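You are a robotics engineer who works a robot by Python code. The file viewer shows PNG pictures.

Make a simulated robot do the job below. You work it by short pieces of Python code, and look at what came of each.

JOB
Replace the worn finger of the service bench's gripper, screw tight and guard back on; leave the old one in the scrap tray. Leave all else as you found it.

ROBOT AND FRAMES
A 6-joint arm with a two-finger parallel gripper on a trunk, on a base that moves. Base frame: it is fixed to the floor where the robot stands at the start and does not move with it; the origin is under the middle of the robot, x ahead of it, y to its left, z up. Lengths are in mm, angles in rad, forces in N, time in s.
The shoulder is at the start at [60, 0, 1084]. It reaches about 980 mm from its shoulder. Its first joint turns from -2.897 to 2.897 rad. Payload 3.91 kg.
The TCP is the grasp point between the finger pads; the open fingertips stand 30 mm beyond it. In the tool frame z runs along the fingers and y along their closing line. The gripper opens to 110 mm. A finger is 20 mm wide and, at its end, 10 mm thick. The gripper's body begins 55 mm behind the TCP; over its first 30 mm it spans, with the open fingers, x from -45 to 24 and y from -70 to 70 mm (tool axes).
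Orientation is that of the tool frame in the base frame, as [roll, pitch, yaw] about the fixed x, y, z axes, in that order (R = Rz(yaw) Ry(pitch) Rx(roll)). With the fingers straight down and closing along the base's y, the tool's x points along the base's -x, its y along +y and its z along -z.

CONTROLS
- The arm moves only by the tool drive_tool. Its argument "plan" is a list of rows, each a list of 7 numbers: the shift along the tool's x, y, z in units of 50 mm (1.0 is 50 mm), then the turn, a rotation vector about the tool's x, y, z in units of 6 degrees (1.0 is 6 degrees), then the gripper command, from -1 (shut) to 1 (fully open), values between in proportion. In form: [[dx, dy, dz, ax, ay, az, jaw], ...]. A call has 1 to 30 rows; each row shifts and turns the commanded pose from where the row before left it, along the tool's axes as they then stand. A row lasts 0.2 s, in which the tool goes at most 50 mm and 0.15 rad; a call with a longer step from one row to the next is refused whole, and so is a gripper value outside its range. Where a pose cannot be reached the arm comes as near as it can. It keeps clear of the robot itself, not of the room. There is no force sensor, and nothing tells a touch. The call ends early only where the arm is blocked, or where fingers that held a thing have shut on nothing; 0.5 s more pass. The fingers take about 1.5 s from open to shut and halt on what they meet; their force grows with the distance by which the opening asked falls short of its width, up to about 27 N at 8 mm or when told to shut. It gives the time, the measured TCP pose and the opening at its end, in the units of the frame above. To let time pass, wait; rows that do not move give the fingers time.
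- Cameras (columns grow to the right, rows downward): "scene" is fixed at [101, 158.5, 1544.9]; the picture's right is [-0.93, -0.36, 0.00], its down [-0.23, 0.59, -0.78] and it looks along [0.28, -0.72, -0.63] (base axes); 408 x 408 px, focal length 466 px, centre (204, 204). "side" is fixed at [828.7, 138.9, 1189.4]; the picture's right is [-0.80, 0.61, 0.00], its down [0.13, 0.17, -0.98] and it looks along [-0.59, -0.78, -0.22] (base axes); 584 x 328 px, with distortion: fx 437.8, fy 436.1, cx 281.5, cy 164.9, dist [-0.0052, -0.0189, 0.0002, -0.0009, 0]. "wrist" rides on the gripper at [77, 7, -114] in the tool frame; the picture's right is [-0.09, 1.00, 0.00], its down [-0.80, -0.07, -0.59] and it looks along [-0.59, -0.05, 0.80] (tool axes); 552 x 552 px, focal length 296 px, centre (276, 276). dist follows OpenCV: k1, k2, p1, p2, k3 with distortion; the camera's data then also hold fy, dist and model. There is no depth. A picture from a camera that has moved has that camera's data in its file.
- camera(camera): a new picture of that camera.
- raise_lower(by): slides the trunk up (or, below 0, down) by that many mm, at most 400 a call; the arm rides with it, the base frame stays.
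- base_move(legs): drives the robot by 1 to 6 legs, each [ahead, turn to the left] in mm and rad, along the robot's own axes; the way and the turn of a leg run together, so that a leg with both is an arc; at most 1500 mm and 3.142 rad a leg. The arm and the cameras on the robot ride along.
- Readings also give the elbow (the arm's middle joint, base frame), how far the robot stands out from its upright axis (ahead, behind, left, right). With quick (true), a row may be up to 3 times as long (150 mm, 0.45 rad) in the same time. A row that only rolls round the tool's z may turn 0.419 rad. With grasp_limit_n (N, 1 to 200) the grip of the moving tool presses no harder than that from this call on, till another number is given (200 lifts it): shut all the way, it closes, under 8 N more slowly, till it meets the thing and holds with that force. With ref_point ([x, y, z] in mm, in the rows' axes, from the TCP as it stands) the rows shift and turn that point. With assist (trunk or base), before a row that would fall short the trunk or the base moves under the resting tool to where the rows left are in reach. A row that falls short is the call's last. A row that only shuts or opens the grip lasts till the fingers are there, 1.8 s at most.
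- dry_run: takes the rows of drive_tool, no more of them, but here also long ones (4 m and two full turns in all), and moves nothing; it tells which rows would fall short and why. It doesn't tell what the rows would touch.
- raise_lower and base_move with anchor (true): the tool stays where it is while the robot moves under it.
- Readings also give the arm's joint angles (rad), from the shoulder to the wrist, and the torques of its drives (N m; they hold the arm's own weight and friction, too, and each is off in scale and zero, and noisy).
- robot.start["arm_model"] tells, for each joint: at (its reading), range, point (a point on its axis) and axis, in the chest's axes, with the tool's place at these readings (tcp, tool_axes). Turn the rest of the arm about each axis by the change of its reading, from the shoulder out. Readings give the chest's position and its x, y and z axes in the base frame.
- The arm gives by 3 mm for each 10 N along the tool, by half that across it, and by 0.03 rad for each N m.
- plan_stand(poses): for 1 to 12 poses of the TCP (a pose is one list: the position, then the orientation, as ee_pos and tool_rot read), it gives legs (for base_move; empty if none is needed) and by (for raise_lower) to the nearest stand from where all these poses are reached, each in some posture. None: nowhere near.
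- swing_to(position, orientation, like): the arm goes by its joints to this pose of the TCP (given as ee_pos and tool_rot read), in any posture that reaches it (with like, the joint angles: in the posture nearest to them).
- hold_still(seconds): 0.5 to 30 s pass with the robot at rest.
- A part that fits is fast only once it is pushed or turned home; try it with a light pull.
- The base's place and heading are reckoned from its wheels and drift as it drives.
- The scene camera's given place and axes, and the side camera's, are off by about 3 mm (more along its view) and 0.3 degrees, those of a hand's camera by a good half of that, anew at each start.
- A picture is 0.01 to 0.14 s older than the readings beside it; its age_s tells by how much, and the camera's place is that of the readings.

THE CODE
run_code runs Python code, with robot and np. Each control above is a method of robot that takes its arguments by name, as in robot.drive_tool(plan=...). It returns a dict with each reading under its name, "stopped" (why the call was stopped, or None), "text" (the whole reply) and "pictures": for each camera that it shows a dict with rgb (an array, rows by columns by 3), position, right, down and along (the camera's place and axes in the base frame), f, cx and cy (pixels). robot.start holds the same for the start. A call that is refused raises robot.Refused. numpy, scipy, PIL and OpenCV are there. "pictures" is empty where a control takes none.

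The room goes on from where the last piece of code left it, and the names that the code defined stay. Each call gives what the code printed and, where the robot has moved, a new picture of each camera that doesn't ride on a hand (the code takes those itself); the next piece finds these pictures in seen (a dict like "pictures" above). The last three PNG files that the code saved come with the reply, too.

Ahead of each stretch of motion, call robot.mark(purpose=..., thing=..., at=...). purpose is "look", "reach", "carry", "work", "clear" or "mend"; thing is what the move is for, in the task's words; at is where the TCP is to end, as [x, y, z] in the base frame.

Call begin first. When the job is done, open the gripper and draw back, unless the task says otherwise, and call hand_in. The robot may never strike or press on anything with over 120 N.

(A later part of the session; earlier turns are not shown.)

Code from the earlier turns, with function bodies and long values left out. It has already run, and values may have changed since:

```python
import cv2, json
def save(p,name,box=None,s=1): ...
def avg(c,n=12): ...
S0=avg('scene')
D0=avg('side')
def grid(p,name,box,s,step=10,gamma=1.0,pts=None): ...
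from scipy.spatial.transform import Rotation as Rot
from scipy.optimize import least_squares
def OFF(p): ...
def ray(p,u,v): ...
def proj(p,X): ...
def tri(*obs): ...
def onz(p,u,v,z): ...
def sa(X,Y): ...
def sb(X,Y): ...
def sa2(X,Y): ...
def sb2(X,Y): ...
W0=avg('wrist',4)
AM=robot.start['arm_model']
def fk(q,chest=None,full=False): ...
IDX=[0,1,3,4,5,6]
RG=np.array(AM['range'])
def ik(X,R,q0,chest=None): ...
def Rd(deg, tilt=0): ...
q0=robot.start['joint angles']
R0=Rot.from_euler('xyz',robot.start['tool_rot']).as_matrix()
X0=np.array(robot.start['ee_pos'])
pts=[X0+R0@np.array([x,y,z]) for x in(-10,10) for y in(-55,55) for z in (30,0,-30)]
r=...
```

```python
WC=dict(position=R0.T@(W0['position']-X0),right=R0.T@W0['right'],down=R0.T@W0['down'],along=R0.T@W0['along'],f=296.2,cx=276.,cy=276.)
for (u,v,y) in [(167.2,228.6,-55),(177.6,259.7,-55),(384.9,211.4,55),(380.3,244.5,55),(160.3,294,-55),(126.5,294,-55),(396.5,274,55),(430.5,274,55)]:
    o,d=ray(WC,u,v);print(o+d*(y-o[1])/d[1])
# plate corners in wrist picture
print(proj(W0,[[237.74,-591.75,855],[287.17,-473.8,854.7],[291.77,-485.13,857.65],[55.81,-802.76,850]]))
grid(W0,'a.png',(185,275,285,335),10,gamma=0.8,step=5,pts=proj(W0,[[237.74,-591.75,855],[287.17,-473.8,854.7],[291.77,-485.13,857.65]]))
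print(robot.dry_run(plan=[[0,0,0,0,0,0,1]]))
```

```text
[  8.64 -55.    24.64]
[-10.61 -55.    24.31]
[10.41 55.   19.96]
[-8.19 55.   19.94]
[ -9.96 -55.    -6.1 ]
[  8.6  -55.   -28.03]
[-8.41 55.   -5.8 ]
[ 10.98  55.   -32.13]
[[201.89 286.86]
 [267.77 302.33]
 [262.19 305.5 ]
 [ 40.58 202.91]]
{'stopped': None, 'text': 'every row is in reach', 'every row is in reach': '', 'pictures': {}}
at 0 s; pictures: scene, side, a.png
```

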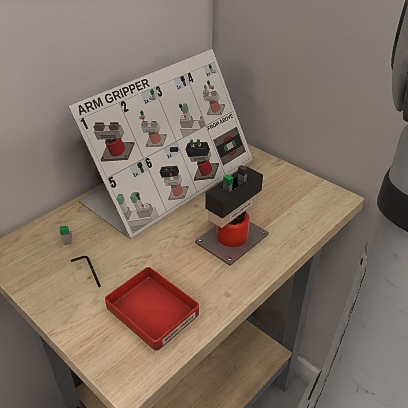

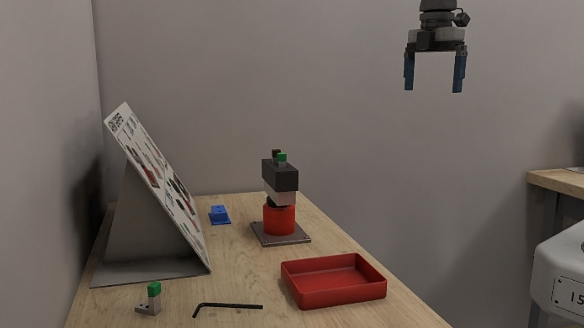

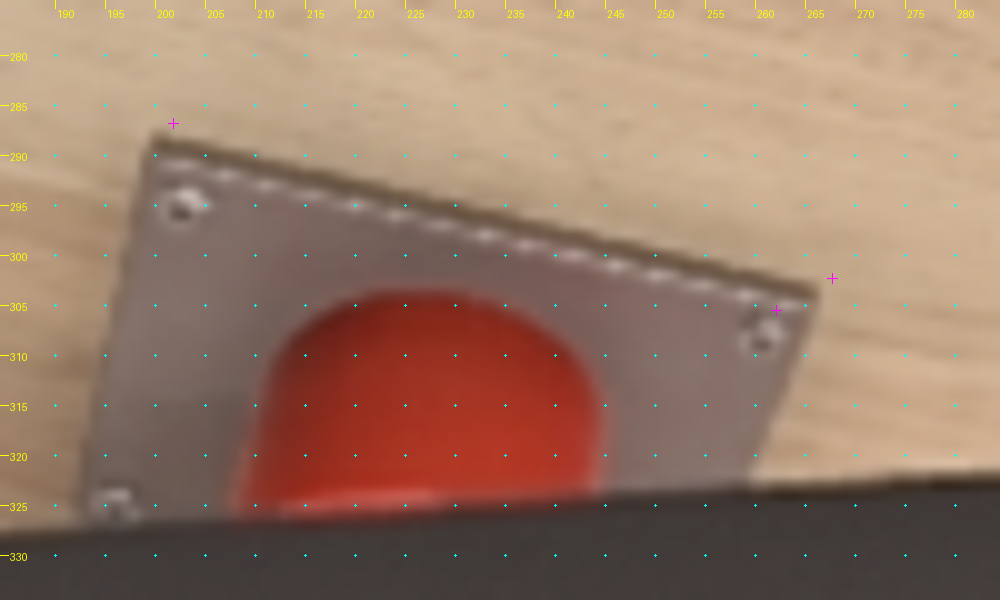

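```python
from scipy.spatial.transform import Slerp
ST=dict(X=np.array([-17.9,-432.0,1171.4]),R=Rd(180),w=110.,r=robot.start)
LOG=[]
def jaw(w): return float(np.clip(2*w/110-1,-1,1))
def mkposes(wps,v=40.,om=0.13,blend=25.,acc=0.34,vend=None):
    # wps: (X,R,width); corners are rounded, speed eases in and out
    Ps=[(ST['X'],ST['R'],ST['w'])]
    for wp in wps:
        X=Ps[-1][0] if wp[0] is None else np.array(wp[0],float)
        R=Ps[-1][1] if len(wp)<2 or wp[1] is None else wp[1]
        w=Ps[-1][2] if len(wp)<3 or wp[2] is None else wp[2]
        Ps.append((X,R,w))
    vs=v if isinstance(v,(list,tuple)) else [v]*len(wps)
    D=[np.linalg.norm(b[0]-a[0]) for a,b in zip(Ps,Ps[1:])]
    L=[max(d/vv,Rot.from_matrix(a[1].T@b[1]).magnitude()/om,1e-3) for d,vv,a,b in zip(D,vs,Ps,Ps[1:])]
    S=np.r_[0,np.cumsum(L)];sl=Slerp(S,Rot.from_matrix([p[1] for p in Ps]));XX=np.array([p[0] for p in Ps])
    lin=lambda s:np.array([np.interp(s,S,XX[:,k]) for k in range(3)])
    def pos(s):
        for i in range(1,len(Ps)-1):
            a=L[i-1]*min(.5,blend/max(D[i-1],1e-6));b=L[i]*min(.5,blend/max(D[i],1e-6))
            if S[i]-a<s<S[i]+b:
                t=.5*(s-S[i]+a)/a if s<S[i] else .5+.5*(s-S[i])/b
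                return (1-t)**2*lin(S[i]-a)+2*t*(1-t)*XX[i]+t*t*lin(S[i]+b)
        return lin(s)
    n=1
    while True:
        k=np.arange(n);sp=np.minimum(1,np.minimum((k+1)*acc,(n-k)*acc))
        if sp.sum()>=S[-1]:break
        n+=1
    ss=np.minimum(np.cumsum(sp)/sp.sum()*S[-1],S[-1])
    return [(pos(s),sl(s).as_matrix(),float(np.interp(s,S,[p[2] for p in Ps]))) for s in ss]
def torows(poses):
    X,R=ST['X'],ST['R'];rows=[]
    for x,r,w in poses:
        rows.append([*map(float,R.T@(x-X)/50),*map(float,np.degrees(Rot.from_matrix(R.T@r).as_rotvec())/6),jaw(w)]);X,R=x,r
    return rows
def meas(r): return np.array(r['ee_pos']),Rot.from_euler('xyz',r['tool_rot']).as_matrix()
def run(poses,quiet=False,**kw):
    while poses:
        ch,poses=poses[:30],poses[30:]
        r=robot.drive_tool(plan=torows(ch),**kw)
        ST.update(X=ch[-1][0],R=ch[-1][1],w=ch[-1][2],r=r)
        X,R=meas(r);LOG.append((ST['X'].copy(),ST['R'].copy(),{k:v for k,v in r.items() if k!='pictures'}))
        if not quiet or r['stopped']:
            print('t',r['time_s'],'pos',X,'err',X-ST['X'],'rot err deg',np.degrees(Rot.from_matrix(R@ST['R'].T).as_rotvec()),'w',r['width'],'\n   q',r['joint angles'],'tq',r['joint torques'],'chest z',r['chest position'][2])
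        if r['stopped']:
            print('STOPPED',r['text']);ST.update(X=X,R=R);raise RuntimeError('stopped')
    return r
def go(wps,v=40.,om=0.13,blend=25.,acc=0.34,quiet=False,**kw): return run(mkposes(wps,v,om,blend,acc),quiet,**kw)
def dry(wps,**k):
    ps=mkposes(wps,**k);print(len(ps),'rows',robot.dry_run(plan=torows(ps)[:30])['text'])
def grip(w,**kw): return run([(ST['X'],ST['R'],w)],**kw)
WP={}
def wrist(name,n=4):
    p=avg('wrist',n);p['cmd']=(ST['X'].copy(),ST['R'].copy());p['meas']=meas(ST['r']);p['width']=ST['r']['width'];p['q']=ST['r']['joint angles'];WP[name]=p
    X,R=p['meas'];print(name,'cam in tool',R.T@(p['position']-X))
    return p
C=np.array([308.3,-553.0,0]);AU=67.6
U=np.array([np.cos(np.radians(AU)),np.sin(np.radians(AU)),0]);Wd=np.array([U[1],-U[0],0]);Z=np.array([0,0,1.])
tgt=C+Z*1075
dry([(C+Z*1130-30*Wd,Rd(AU+180),75),(tgt,)])
robot.mark(purpose='reach',thing='guard',at=list(C+Z*1000))
r=go([(C+Z*1130-30*Wd,Rd(AU+180),75),(tgt,)],v=45,blend=50)
print(r['pictures'].keys())
p=wrist('g1');save(p,'a.png',(0,0,552,345),2.5)
```

```text
13 rows every row is in reach
t 3.6 pos [ 309.  -553.2 1075.5] err [ 0.7 -0.2  0.5] rot err deg [0.16 0.09 0.04] w 73.6 
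   q [1.147, 0.586, 0.0, 1.4, 0.0, 1.155, -2.33] tq [0.08, -24.32, -0.9, -10.55, -0.21, -0.15, -0.17] chest z 1083.1
dict_keys([])
g1 cam in tool [  76.05    7.52 -114.53]
at 4 s; pictures: scene, side, a.png
```

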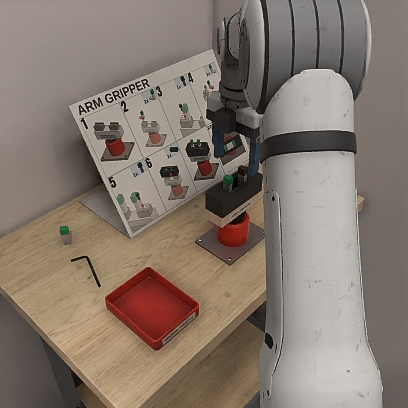

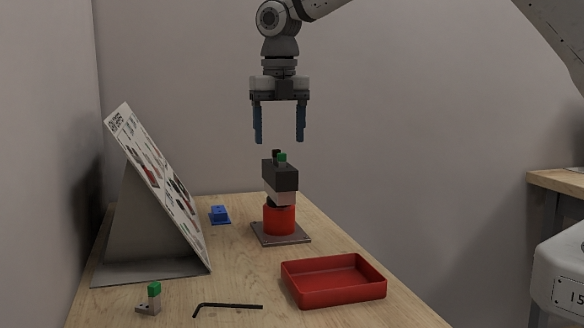

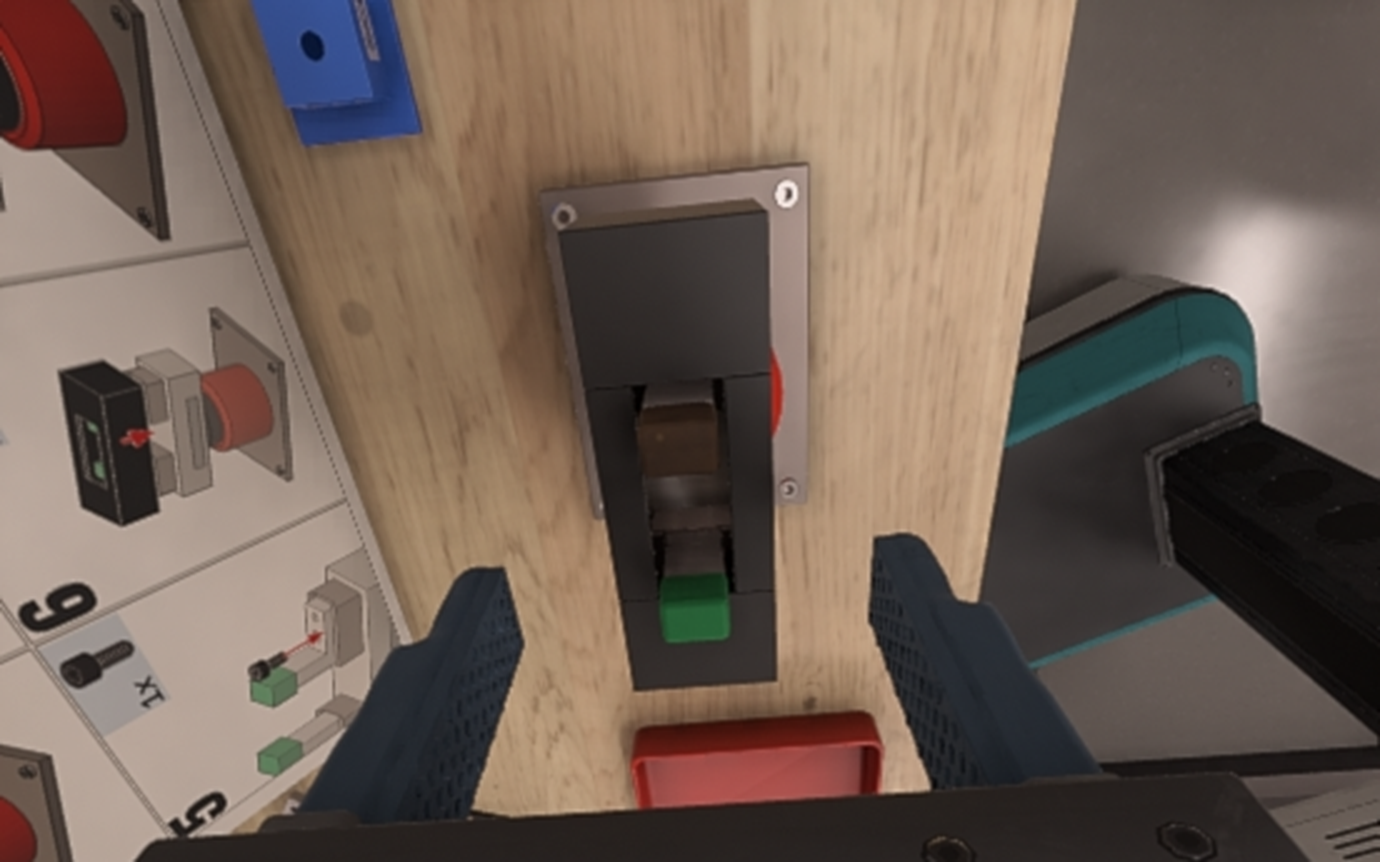

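```python
p=WP['g1']
grid(p,'a.png',(200,55,340,165),9,gamma=0.55,step=10)
grid(p,'b.png',(180,185,380,295),7,gamma=0.55,step=10)
D1=avg('side');S1=avg('scene')
X,R=ST['X'],ST['R']
pts=[X+R@np.array([x,y,z]) for x in(-10,10) for y in(-36.8,36.8) for z in (30,0)]
grid(D1,'c.png',(240,95,325,195),11,gamma=0.6,pts=proj(D1,pts))
print(R.T@(p['position']-X))
```

```text
[  76.21    6.45 -114.9 ]
at 4 s; pictures: a.png, b.png, c.png
```

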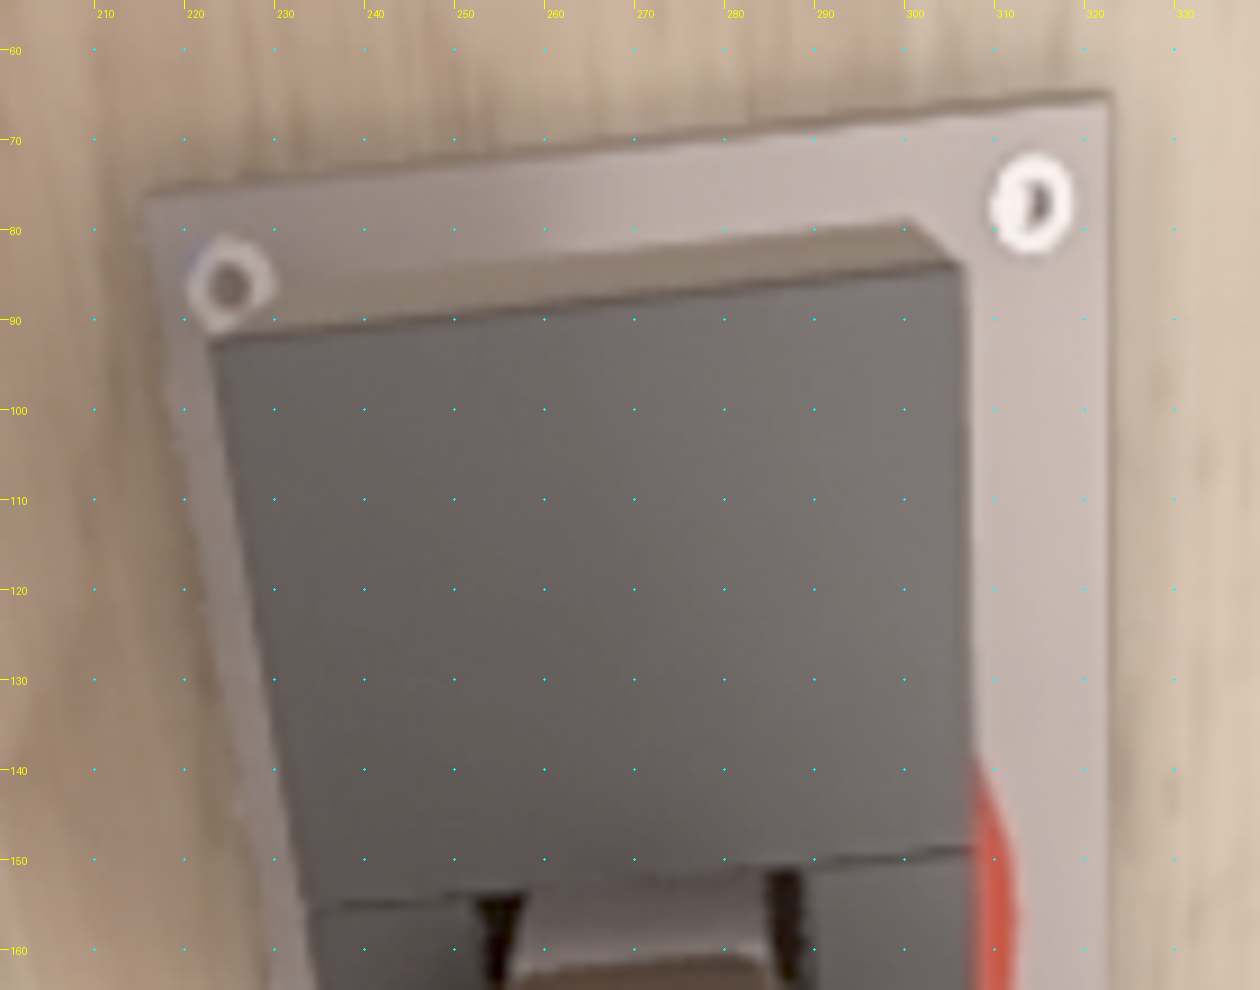

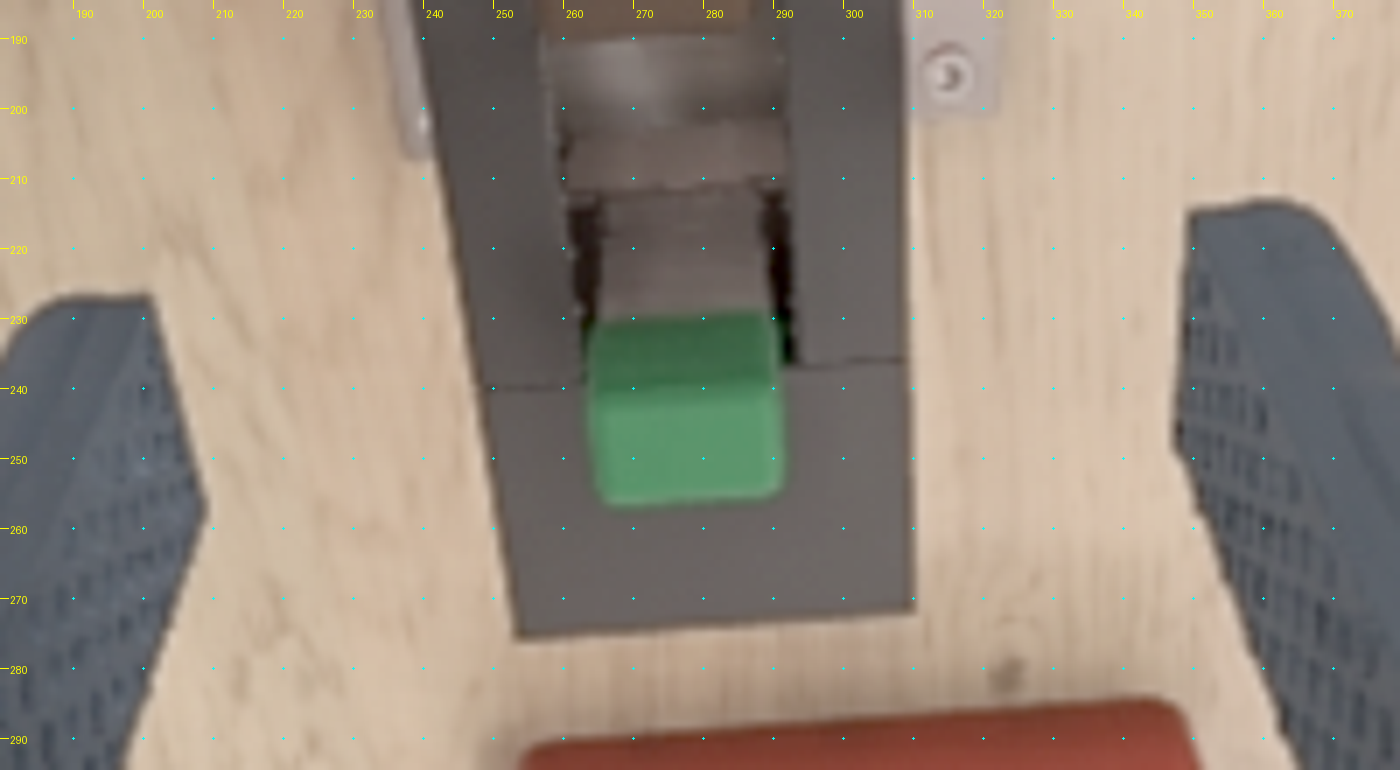

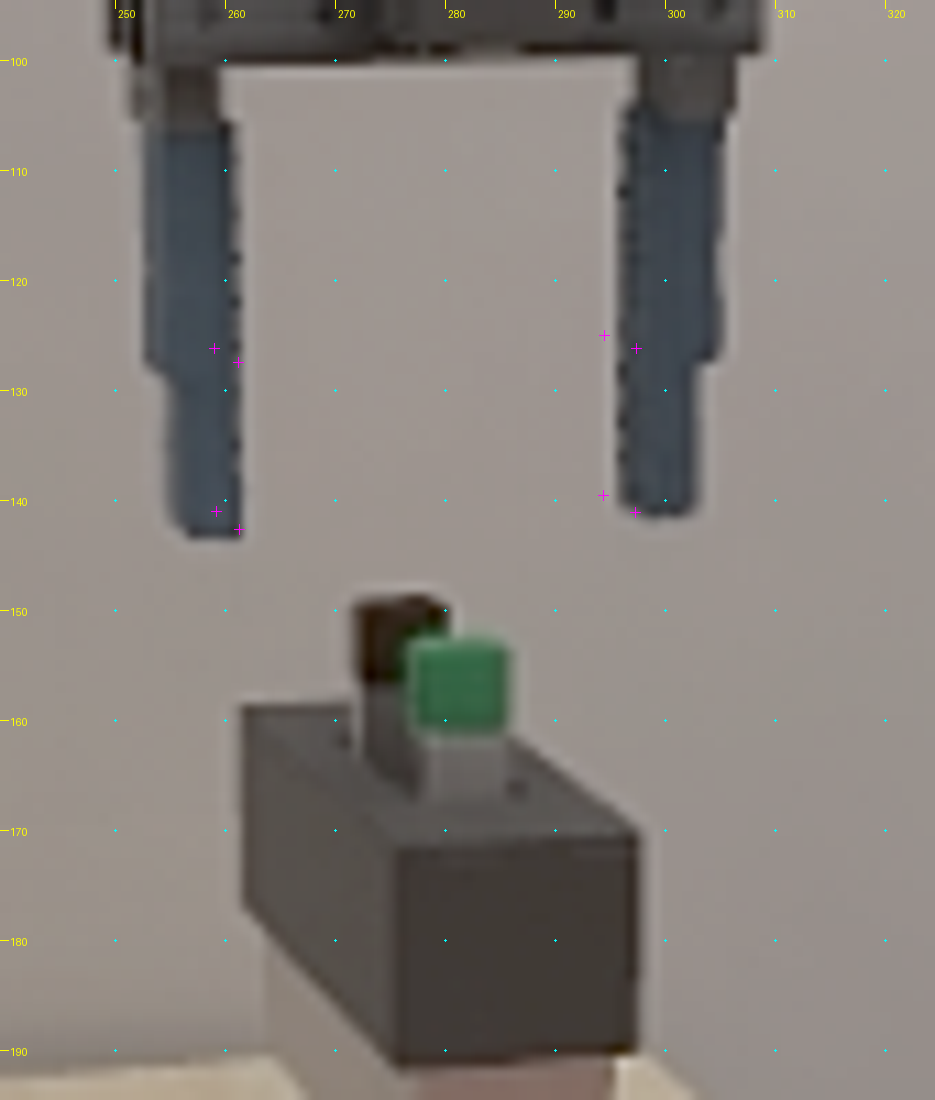

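```python
p=WP['g1']
def uw(X): X=np.array(X); return np.array([(X-C)@U,(X-C)@Wd,X[2]])
g=[(222.6,92.2),(306.6,83.7),(253.2,276.2),(310.3,272.0)]
G=[uw(onz(p,*q,998)) for q in g];print(np.array(G),np.mean(G,0))
for q in [(252.3,154.2),(288.7,151.0),(293.3,236.7)]: print('slot',uw(onz(p,*q,998)))
for q in [(225.3,86),(314.2,77.2),(315.2,195.3)]: print('bolt',uw(onz(p,*q,857.7)))
for q in [(215.5,76),(323,65),(322.2,200.6),(237.2,207.3)]: print('plate',uw(onz(p,*q,855)))
print('blue hole',tri((p,313/2.5-.5,46/2.5-.5),sb(222,641)))
print('bolt',[uw(x) for x in [[368.2,-515.95,857.86],[291.77,-485.13,857.65]]])
for (u,v,y) in [(201.2,226.4,-38.8),(209.3,257.5,-38.8),(349.2,214.7,38.8),(347,248,38.8)]:
    o,d=ray(WC,u,v);print(o+d*(y-o[1])/d[1])
```

```text
[[-62.74  24.01 998.  ]
 [-62.62 -22.34 998.  ]
 [ 64.59  23.98 998.  ]
 [ 64.46 -22.05 998.  ]] [  0.92   0.9  998.  ]
slot [-28.83  12.06 998.  ]
slot [-28.73 -10.49 998.  ]
slot [ 31.26 -10.18 998.  ]
bolt [-57.61  42.76 857.7 ]
bolt [-57.18 -41.16 857.7 ]
bolt [ 57.5  -41.13 857.7 ]
plate [-66.09  50.83 855.  ]
plate [-65.7  -49.62 855.  ]
plate [ 65.85 -49.62 855.  ]
plate [ 65.35  52.11 855.  ]
blue hole (array([ 368.74, -698.16,  872.19]), array([1.88, 1.88]))
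bolt [array([ 57.08,  41.26, 857.86]), array([ 56.45, -41.15, 857.65])]
[  5.69 -38.8   29.99]
[-14.14 -38.8   29.7 ]
[ 8.21 38.8  24.11]
[-11.56  38.8   24.37]
at 4 s; pictures: none, as the robot has not moved
```

```python
GG=C+1.2*Wd-1*U+Z*1003
robot.mark(purpose='reach',thing='guard',at=list(GG))
go([(GG,None,58)],v=30)
p=wrist('g2');save(p,'a.png',(0,0,552,345),2.5)
grip(0)
p=wrist('g3');save(p,'b.png',(0,0,552,345),2.5)
```

```text
t 5.6 pos [ 309.4 -555.3 1002.4] err [ 0.37 -0.92 -0.6 ] rot err deg [0.01 0.03 0.04] w 57.3 
   q [1.148, 0.663, 0.0, 1.473, 0.0, 1.004, -2.33] tq [0.28, -25.82, -0.87, -9.36, -0.2, -0.16, -0.2] chest z 1083.1
g2 cam in tool [  77.01    5.38 -115.2 ]
t 6.6 pos [ 308.3 -553.9 1004.2] err [-0.73  0.48  1.2 ] rot err deg [0.06 0.14 0.04] w 44.5 
   q [1.148, 0.663, 0.0, 1.475, -0.002, 1.004, -2.33] tq [-0.81, -25.08, -0.87, -10.09, 0.22, -0.38, -0.26] chest z 1083.1
g3 cam in tool [  77.93    6.52 -113.68]
at 7 s; pictures: scene, side, a.png, b.png
```

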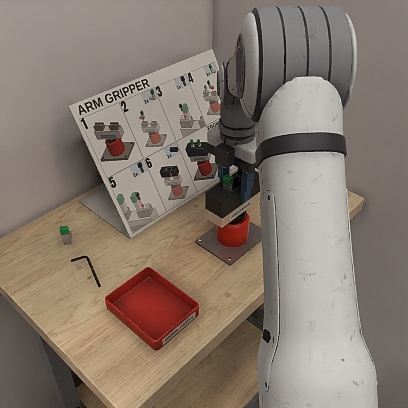

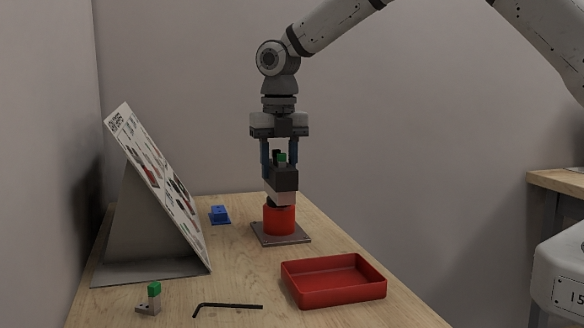

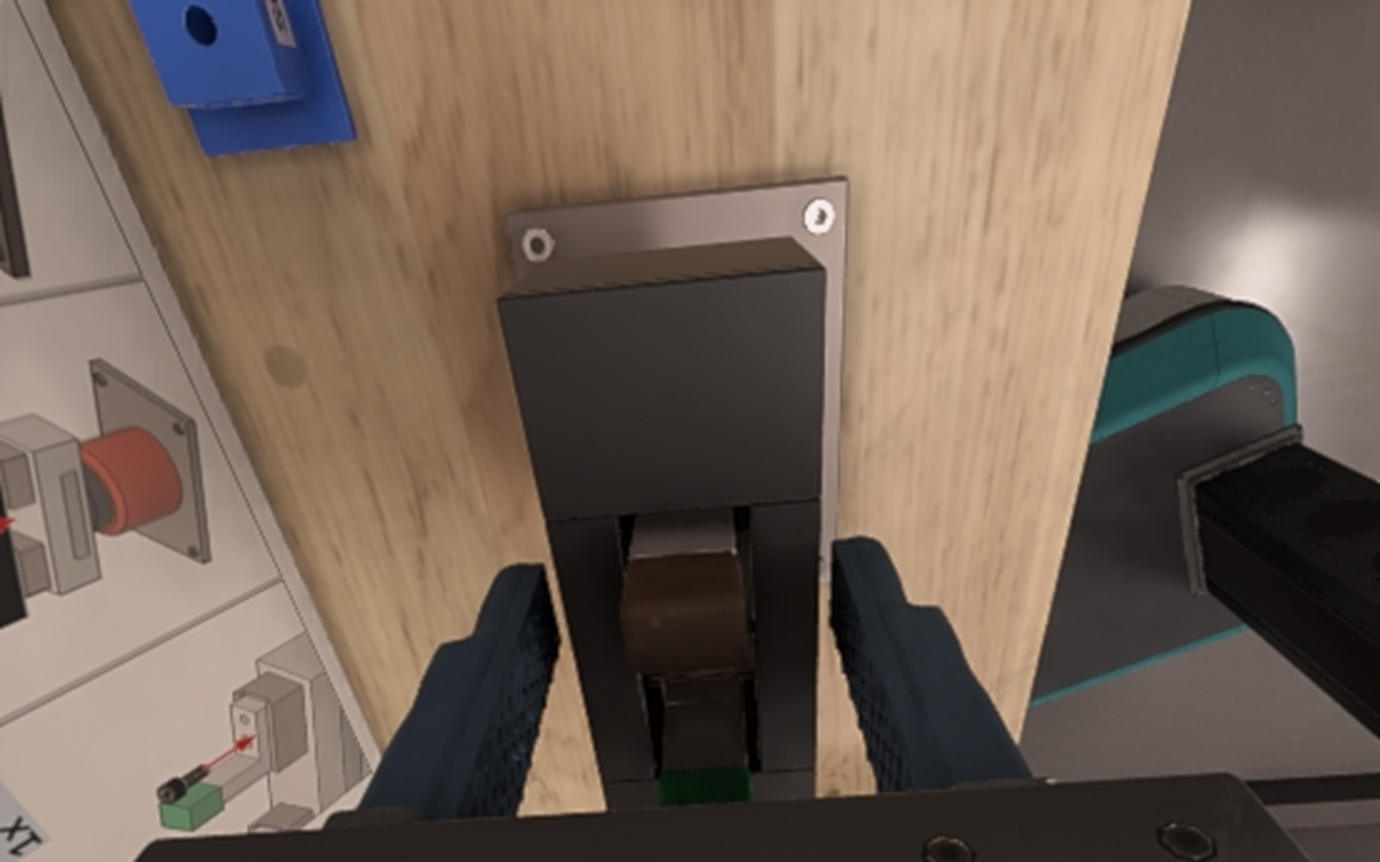

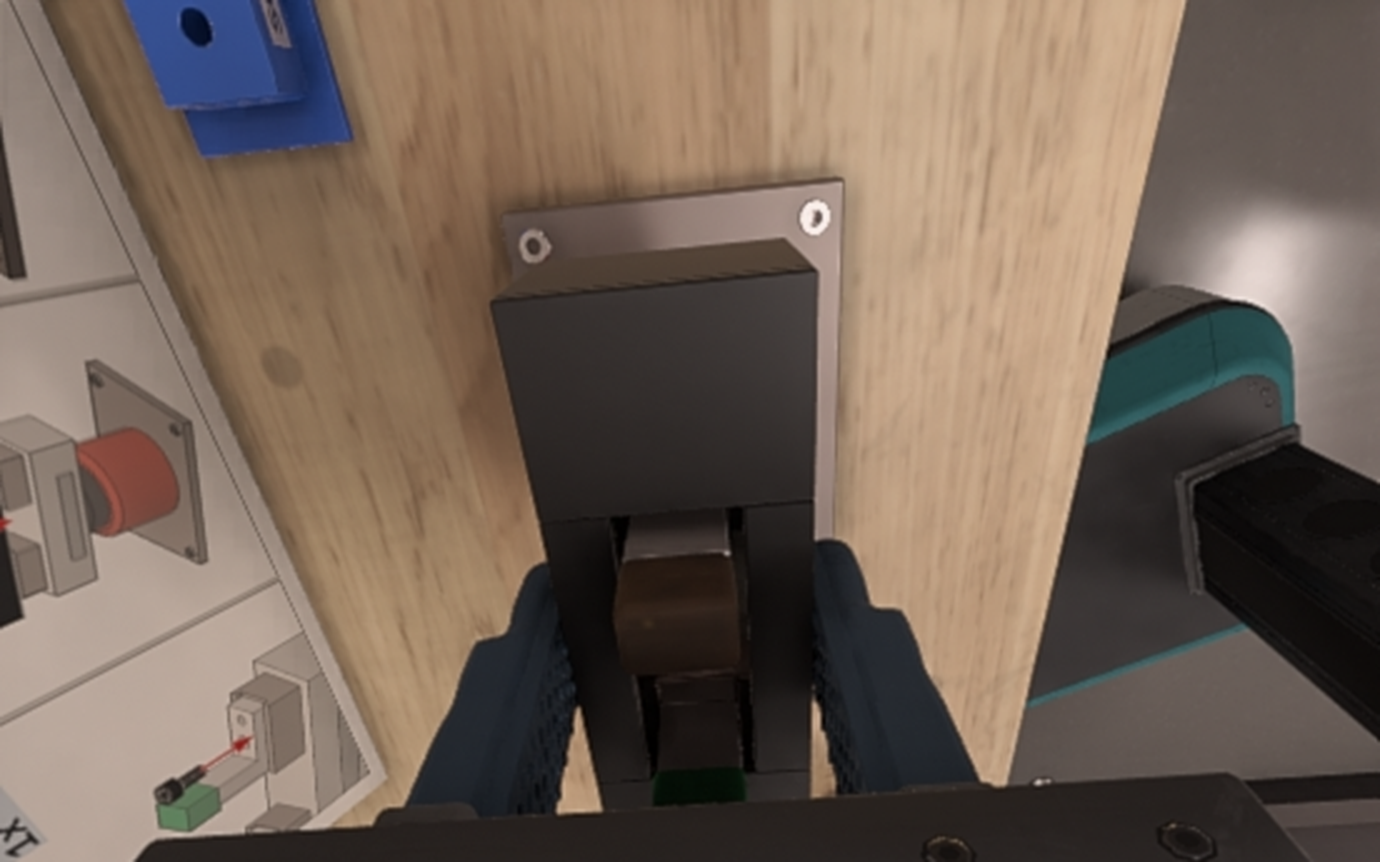

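```python
print(uw(WP['g2']['position']),uw(WP['g3']['position']),uw(WP['g1']['position']))
GG=C+0.1*Wd-1*U+Z*1003
robot.mark(purpose='work',thing='guard',at=list(GG+Z*16))
go([(GG+Z*16,)],v=6)
p=wrist('g4');save(p,'a.png',(0,0,552,345),2.5)
save(avg('side',3),'b.png',(230,100,330,220),7)
```

```text
[ -78.72   -3.36 1117.6 ] [ -78.76   -5.83 1117.9 ] [ -76.21   -6.45 1189.9 ]
t 8.0 pos [ 307.4 -554.5 1020.4] err [-0.61 -0.54  1.4 ] rot err deg [0.06 0.14 0.04] w 44.5 
   q [1.148, 0.642, 0.0, 1.464, -0.002, 1.037, -2.33] tq [-0.01, -25.12, -0.7, -10.33, -0.27, -0.08, -0.19] chest z 1083.1
g4 cam in tool [  75.86    5.97 -113.38]
at 8 s; pictures: scene, side, a.png, b.png
```

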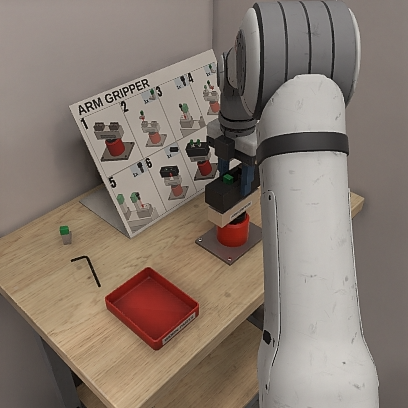

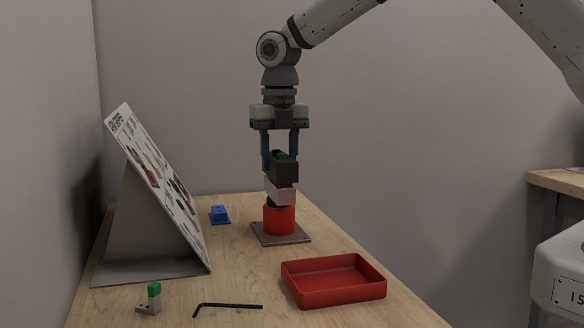

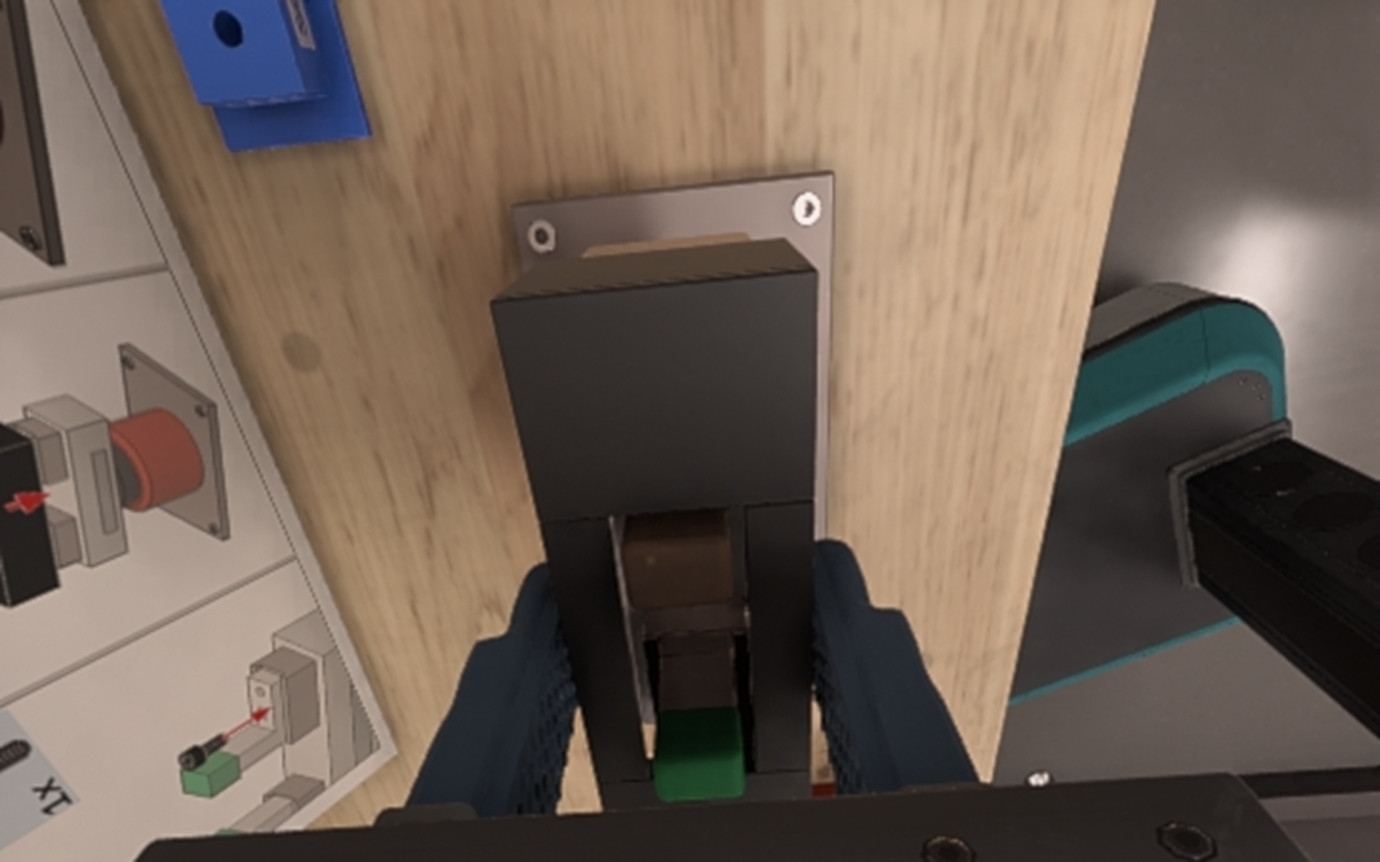

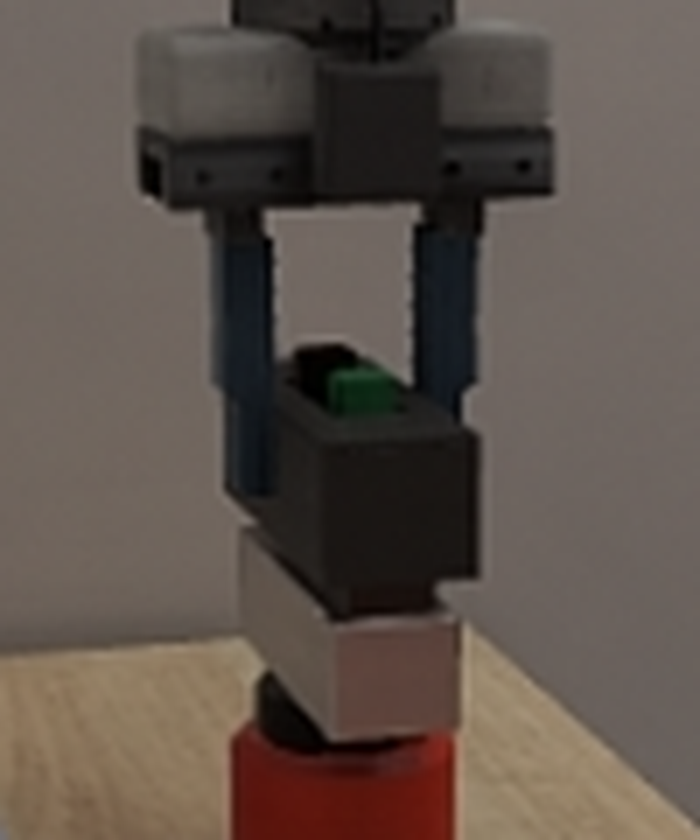

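```python
GP=C-160*U-50*Wd+Z*895
robot.mark(purpose='carry',thing='guard',at=list(GP))
wps=[(GG+Z*100,),(GP*[1,1,0]+Z*1095,),(GP+Z*14,),(GP,)]
dry(wps,v=[25,42,42,7],blend=25)
go(wps,v=[25,42,42,7],blend=25)
p=wrist('g5');save(p,'a.png',(0,0,552,345),2.5)
D2=avg('side');S2=avg('scene')
grid(D2,'b.png',(245,140,315,210),14,gamma=0.7,step=5)
grid(S2,'c.png',(195,155,275,235),12,gamma=0.7,step=5)
```

```text
16 rows every row is in reach
t 11.5 pos [ 201.3 -683.4  895.3] err [ 0.2  -1.53  0.3 ] rot err deg [0.06 0.14 0.04] w 44.5 
   q [1.367, 1.025, 0.0, 1.089, -0.002, 1.028, -2.548] tq [-0.25, -30.74, -0.78, -9.95, -0.19, -0.07, -0.19] chest z 1083.1
g5 cam in tool [  77.83    6.56 -114.28]
at 12 s; pictures: scene, side, a.png, b.png, c.png
```

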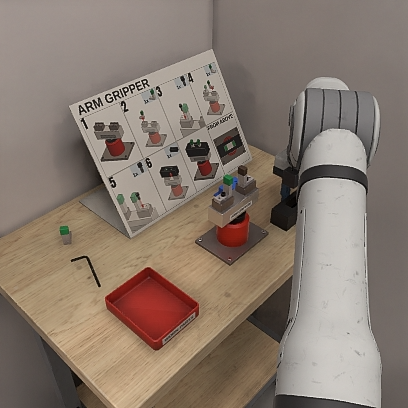

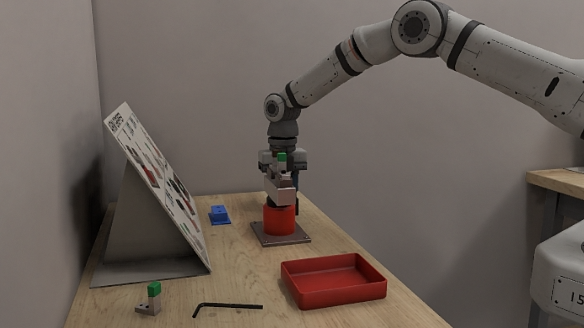

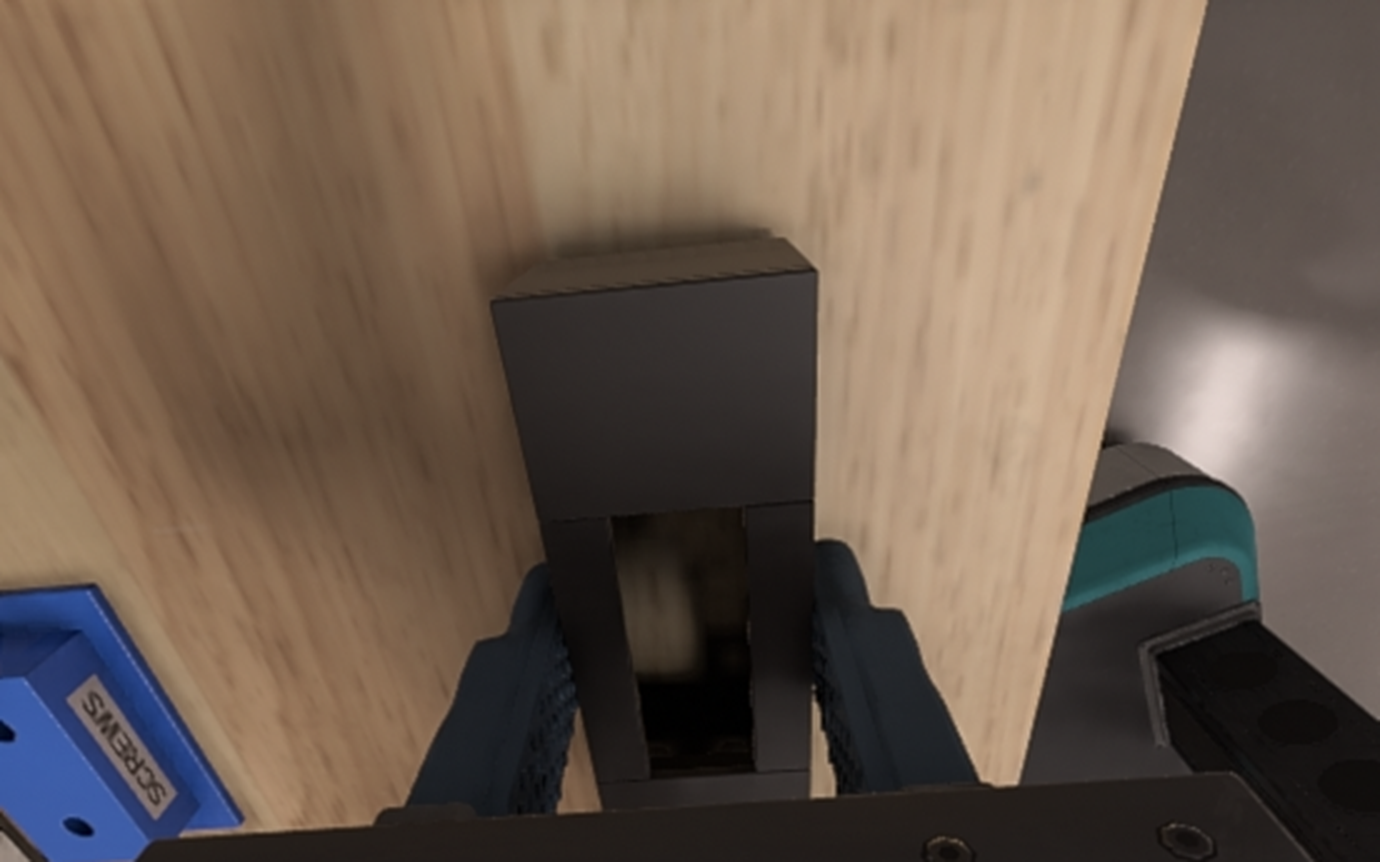

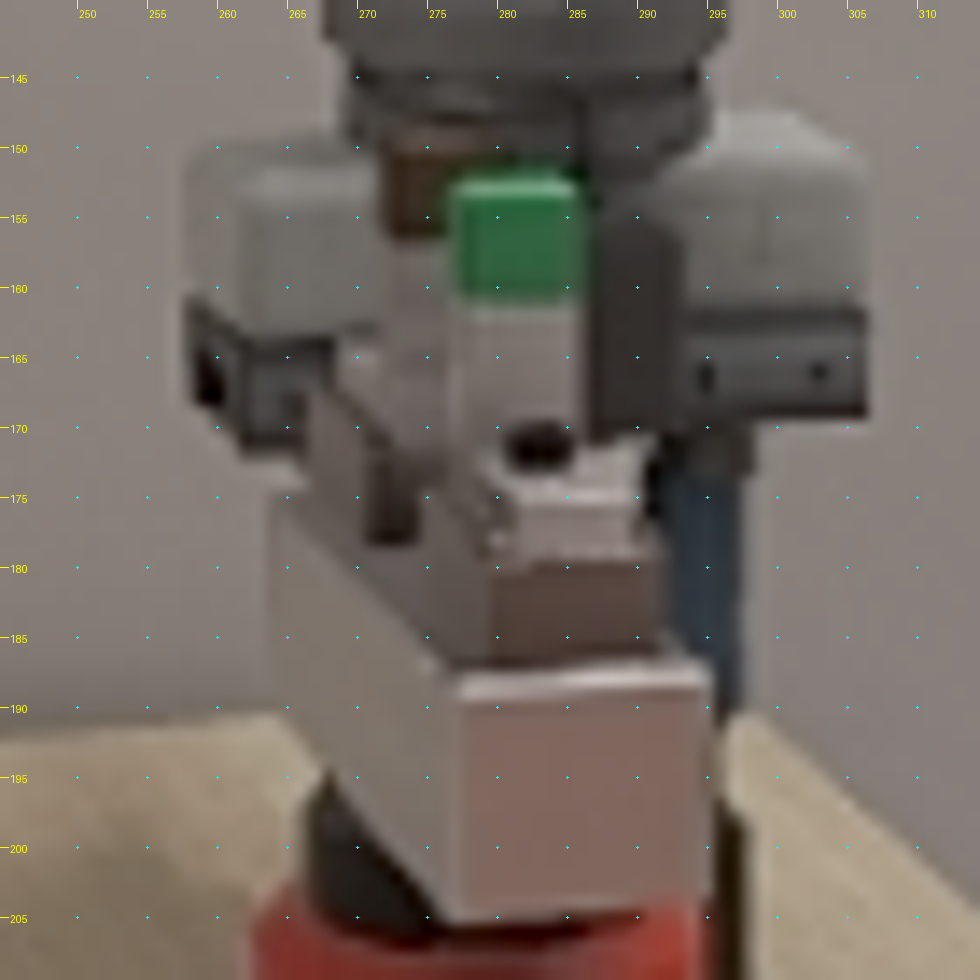

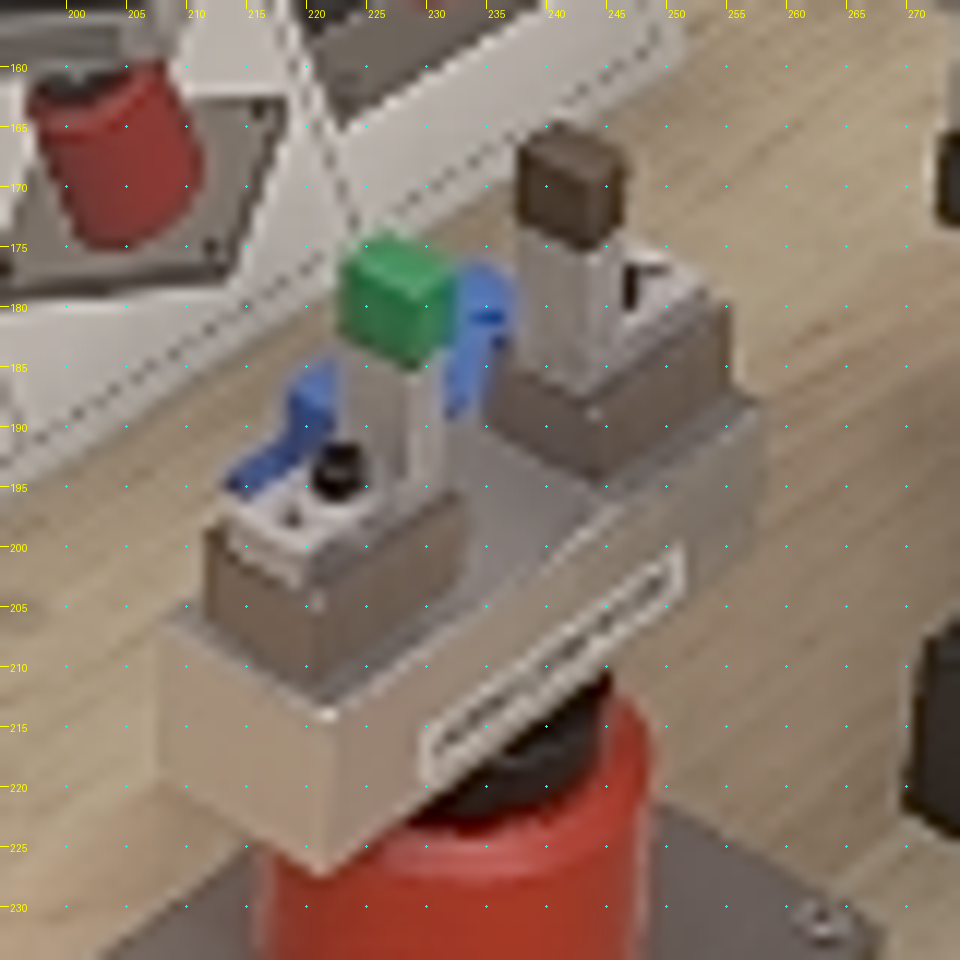

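```python
CH=np.array([0,0,1083.1])
for X,R,r in LOG:
    x,rr=fk(r['joint angles'],CH)
    print('fk-cmd',x-X,'meas-cmd',np.array(r['ee_pos'])-X,'rot',np.degrees(Rot.from_matrix(rr@R.T).as_rotvec()),r['chest position'],r['robot x, y, heading'],r['tool_rot'])
def cam(p,X=None,R=None,t=np.array([78.3,6.7,-111.5]),dr=np.zeros(3)):
    if X is None: X,R=fk(p['q'],CH)
    M=R@Rot.from_rotvec(dr).as_matrix()
    return dict(rgb=p['rgb'],position=X+R@t,right=M@WC['right'],down=M@WC['down'],along=M@WC['along'],f=296.2,cx=276.,cy=276.)
for n,p in WP.items():
    X,R=fk(p['q'],CH);print(n,R.T@(p['position']-X),np.degrees(Rot.from_matrix(R.T@np.c_[p['right'],p['down'],p['along']]@np.c_[WC['right'],WC['down'],WC['along']].T).as_rotvec()))
def ortho(p,z,ur,wr,s=2.,O=None,A=None,B=None):
    O=C if O is None else O;A=U if A is None else A;B=-Wd if B is None else B
    uu,ww=np.meshgrid(np.arange(ur[0],ur[1],1/s),np.arange(wr[0],wr[1],1/s),indexing='ij')
    X=O+uu[...,None]*A+ww[...,None]*B+Z*z
    q=proj(p,X.reshape(-1,3)).reshape(*uu.shape,2).astype(np.float32)
    return cv2.remap(p['rgb'],q[...,0],q[...,1],cv2.INTER_CUBIC)
a=ortho(cam(WP['g5']),850,(-200,-60),(-140,140),4);b=ortho(cam(WP['g1']),850,(-200,-60),(-140,140),4)
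save(np.vstack([a,b]),'a.png')
```

```text
fk-cmd [ 1.24 -0.04  0.96] meas-cmd [ 0.7 -0.2  0.5] rot [-0.04 -0.01  0.18] [-0.4, 0.3, 1083.1] [-1.0, -1.2, -0.003] [3.139, 0.002, -1.961]
fk-cmd [ 0.93 -1.08  1.01] meas-cmd [ 0.37 -0.92 -0.6 ] rot [-0.09 -0.04  0.12] [-0.5, 0.3, 1083.1] [-1.0, -1.2, -0.003] [3.141, 0.0, -1.961]
fk-cmd [ 0.31 -0.55  0.34] meas-cmd [-0.73  0.48  1.2 ] rot [-0.03  0.1   0.19] [-0.8, 0.2, 1083.1] [-1.0, -1.2, -0.003] [3.139, 0.0, -1.961]
fk-cmd [0.82 0.15 0.79] meas-cmd [-0.61 -0.54  1.4 ] rot [0.02 0.12 0.18] [-0.4, 0.2, 1083.1] [-1.0, -1.2, -0.003] [3.139, 0.0, -1.961]
fk-cmd [-0.2  -1.55 -0.3 ] meas-cmd [ 0.2  -1.53  0.3 ] rot [-0.01  0.1   0.13] [-0.5, 0.1, 1083.1] [-1.0, -1.2, -0.003] [3.139, 0.0, -1.961]
g1 [  76.68    7.8  -113.9 ] [ 0.05 -0.02  0.07]
g2 [  77.2     5.86 -113.5 ] [ 0.03  0.07 -0.11]
g3 [  77.48    7.94 -114.46] [ 0.07  0.05 -0.05]
g4 [  77.07    7.17 -113.96] [ 0.1   0.03 -0.1 ]
g5 [  77.75    6.21 -114.83] [ 0.2   0.05 -0.16]
at 12 s; pictures: a.png
```

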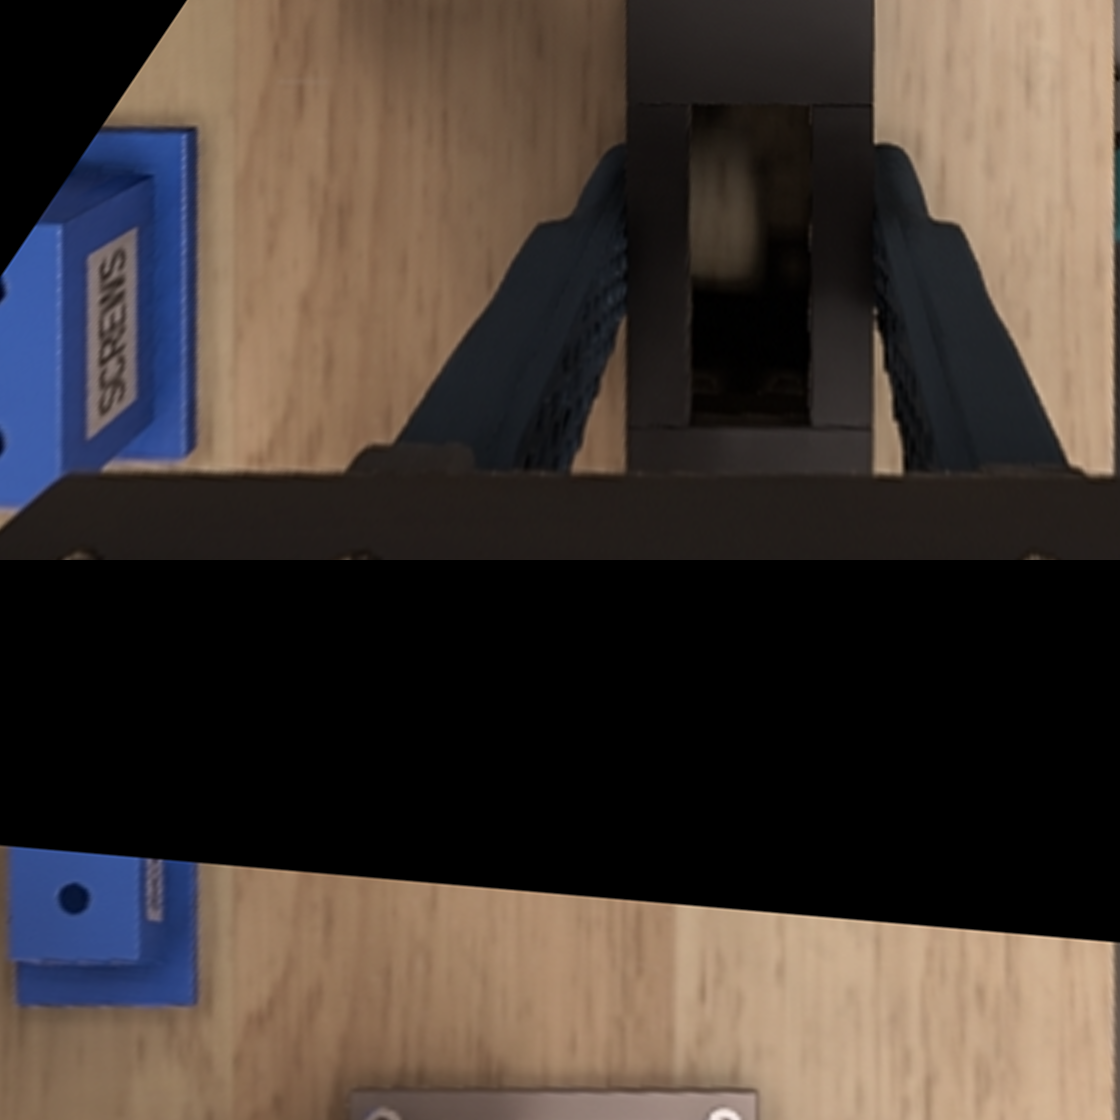

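```python
robot.mark(purpose='clear',thing='guard',at=list(GP+Z*60))
grip(62)
p=wrist('g6')
robot.mark(purpose='reach',thing='hex key',at=[560,-378,875])
go([(GP+Z*70,),(C-115*U+Z*1003,),(C-50*U+Z*1003,)],v=35,blend=25)
p=wrist('s1');save(p,'a.png',(0,0,552,345),2.5)
go([(C+20*U+Z*1003,)],v=35)
p=wrist('s2',10);save(p,'b.png',(0,0,552,345),2.5)
save(WP['g6'],'c.png',(0,0,552,345),2)
```

```text
t 12.3 pos [ 201.5 -683.5  895.1] err [ 0.4  -1.63  0.1 ] rot err deg [0.06 0.14 0.04] w 62.5 
   q [1.367, 1.025, 0.0, 1.089, -0.002, 1.03, -2.548] tq [-0.31, -30.78, -0.37, -9.73, -0.24, -0.18, -0.21] chest z 1083.1
g6 cam in tool [  77.83    6.56 -114.28]
t 14.5 pos [ 292.  -600.1 1002.8] err [ 2.75 -0.87 -0.2 ] rot err deg [-0.09  0.07  0.1 ] w 62.5 
   q [1.204, 0.747, 0.0, 1.323, -0.002, 1.072, -2.384] tq [0.07, -25.79, -0.77, -10.47, -0.1, -0.12, -0.27] chest z 1083.1
s1 cam in tool [  76.49    8.13 -113.04]
t 15.8 pos [ 316.4 -534.9 1003.1] err [ 0.48 -0.39  0.1 ] rot err deg [-0.09  0.07  0.16] w 62.5 
   q [1.122, 0.628, 0.0, 1.541, -0.002, 0.974, -2.304] tq [0.11, -24.68, -0.57, -10.06, -0.13, -0.09, -0.23] chest z 1083.1
s2 cam in tool [  75.89    6.5  -112.84]
at 16 s; pictures: scene, side, a.png, b.png, c.png
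```

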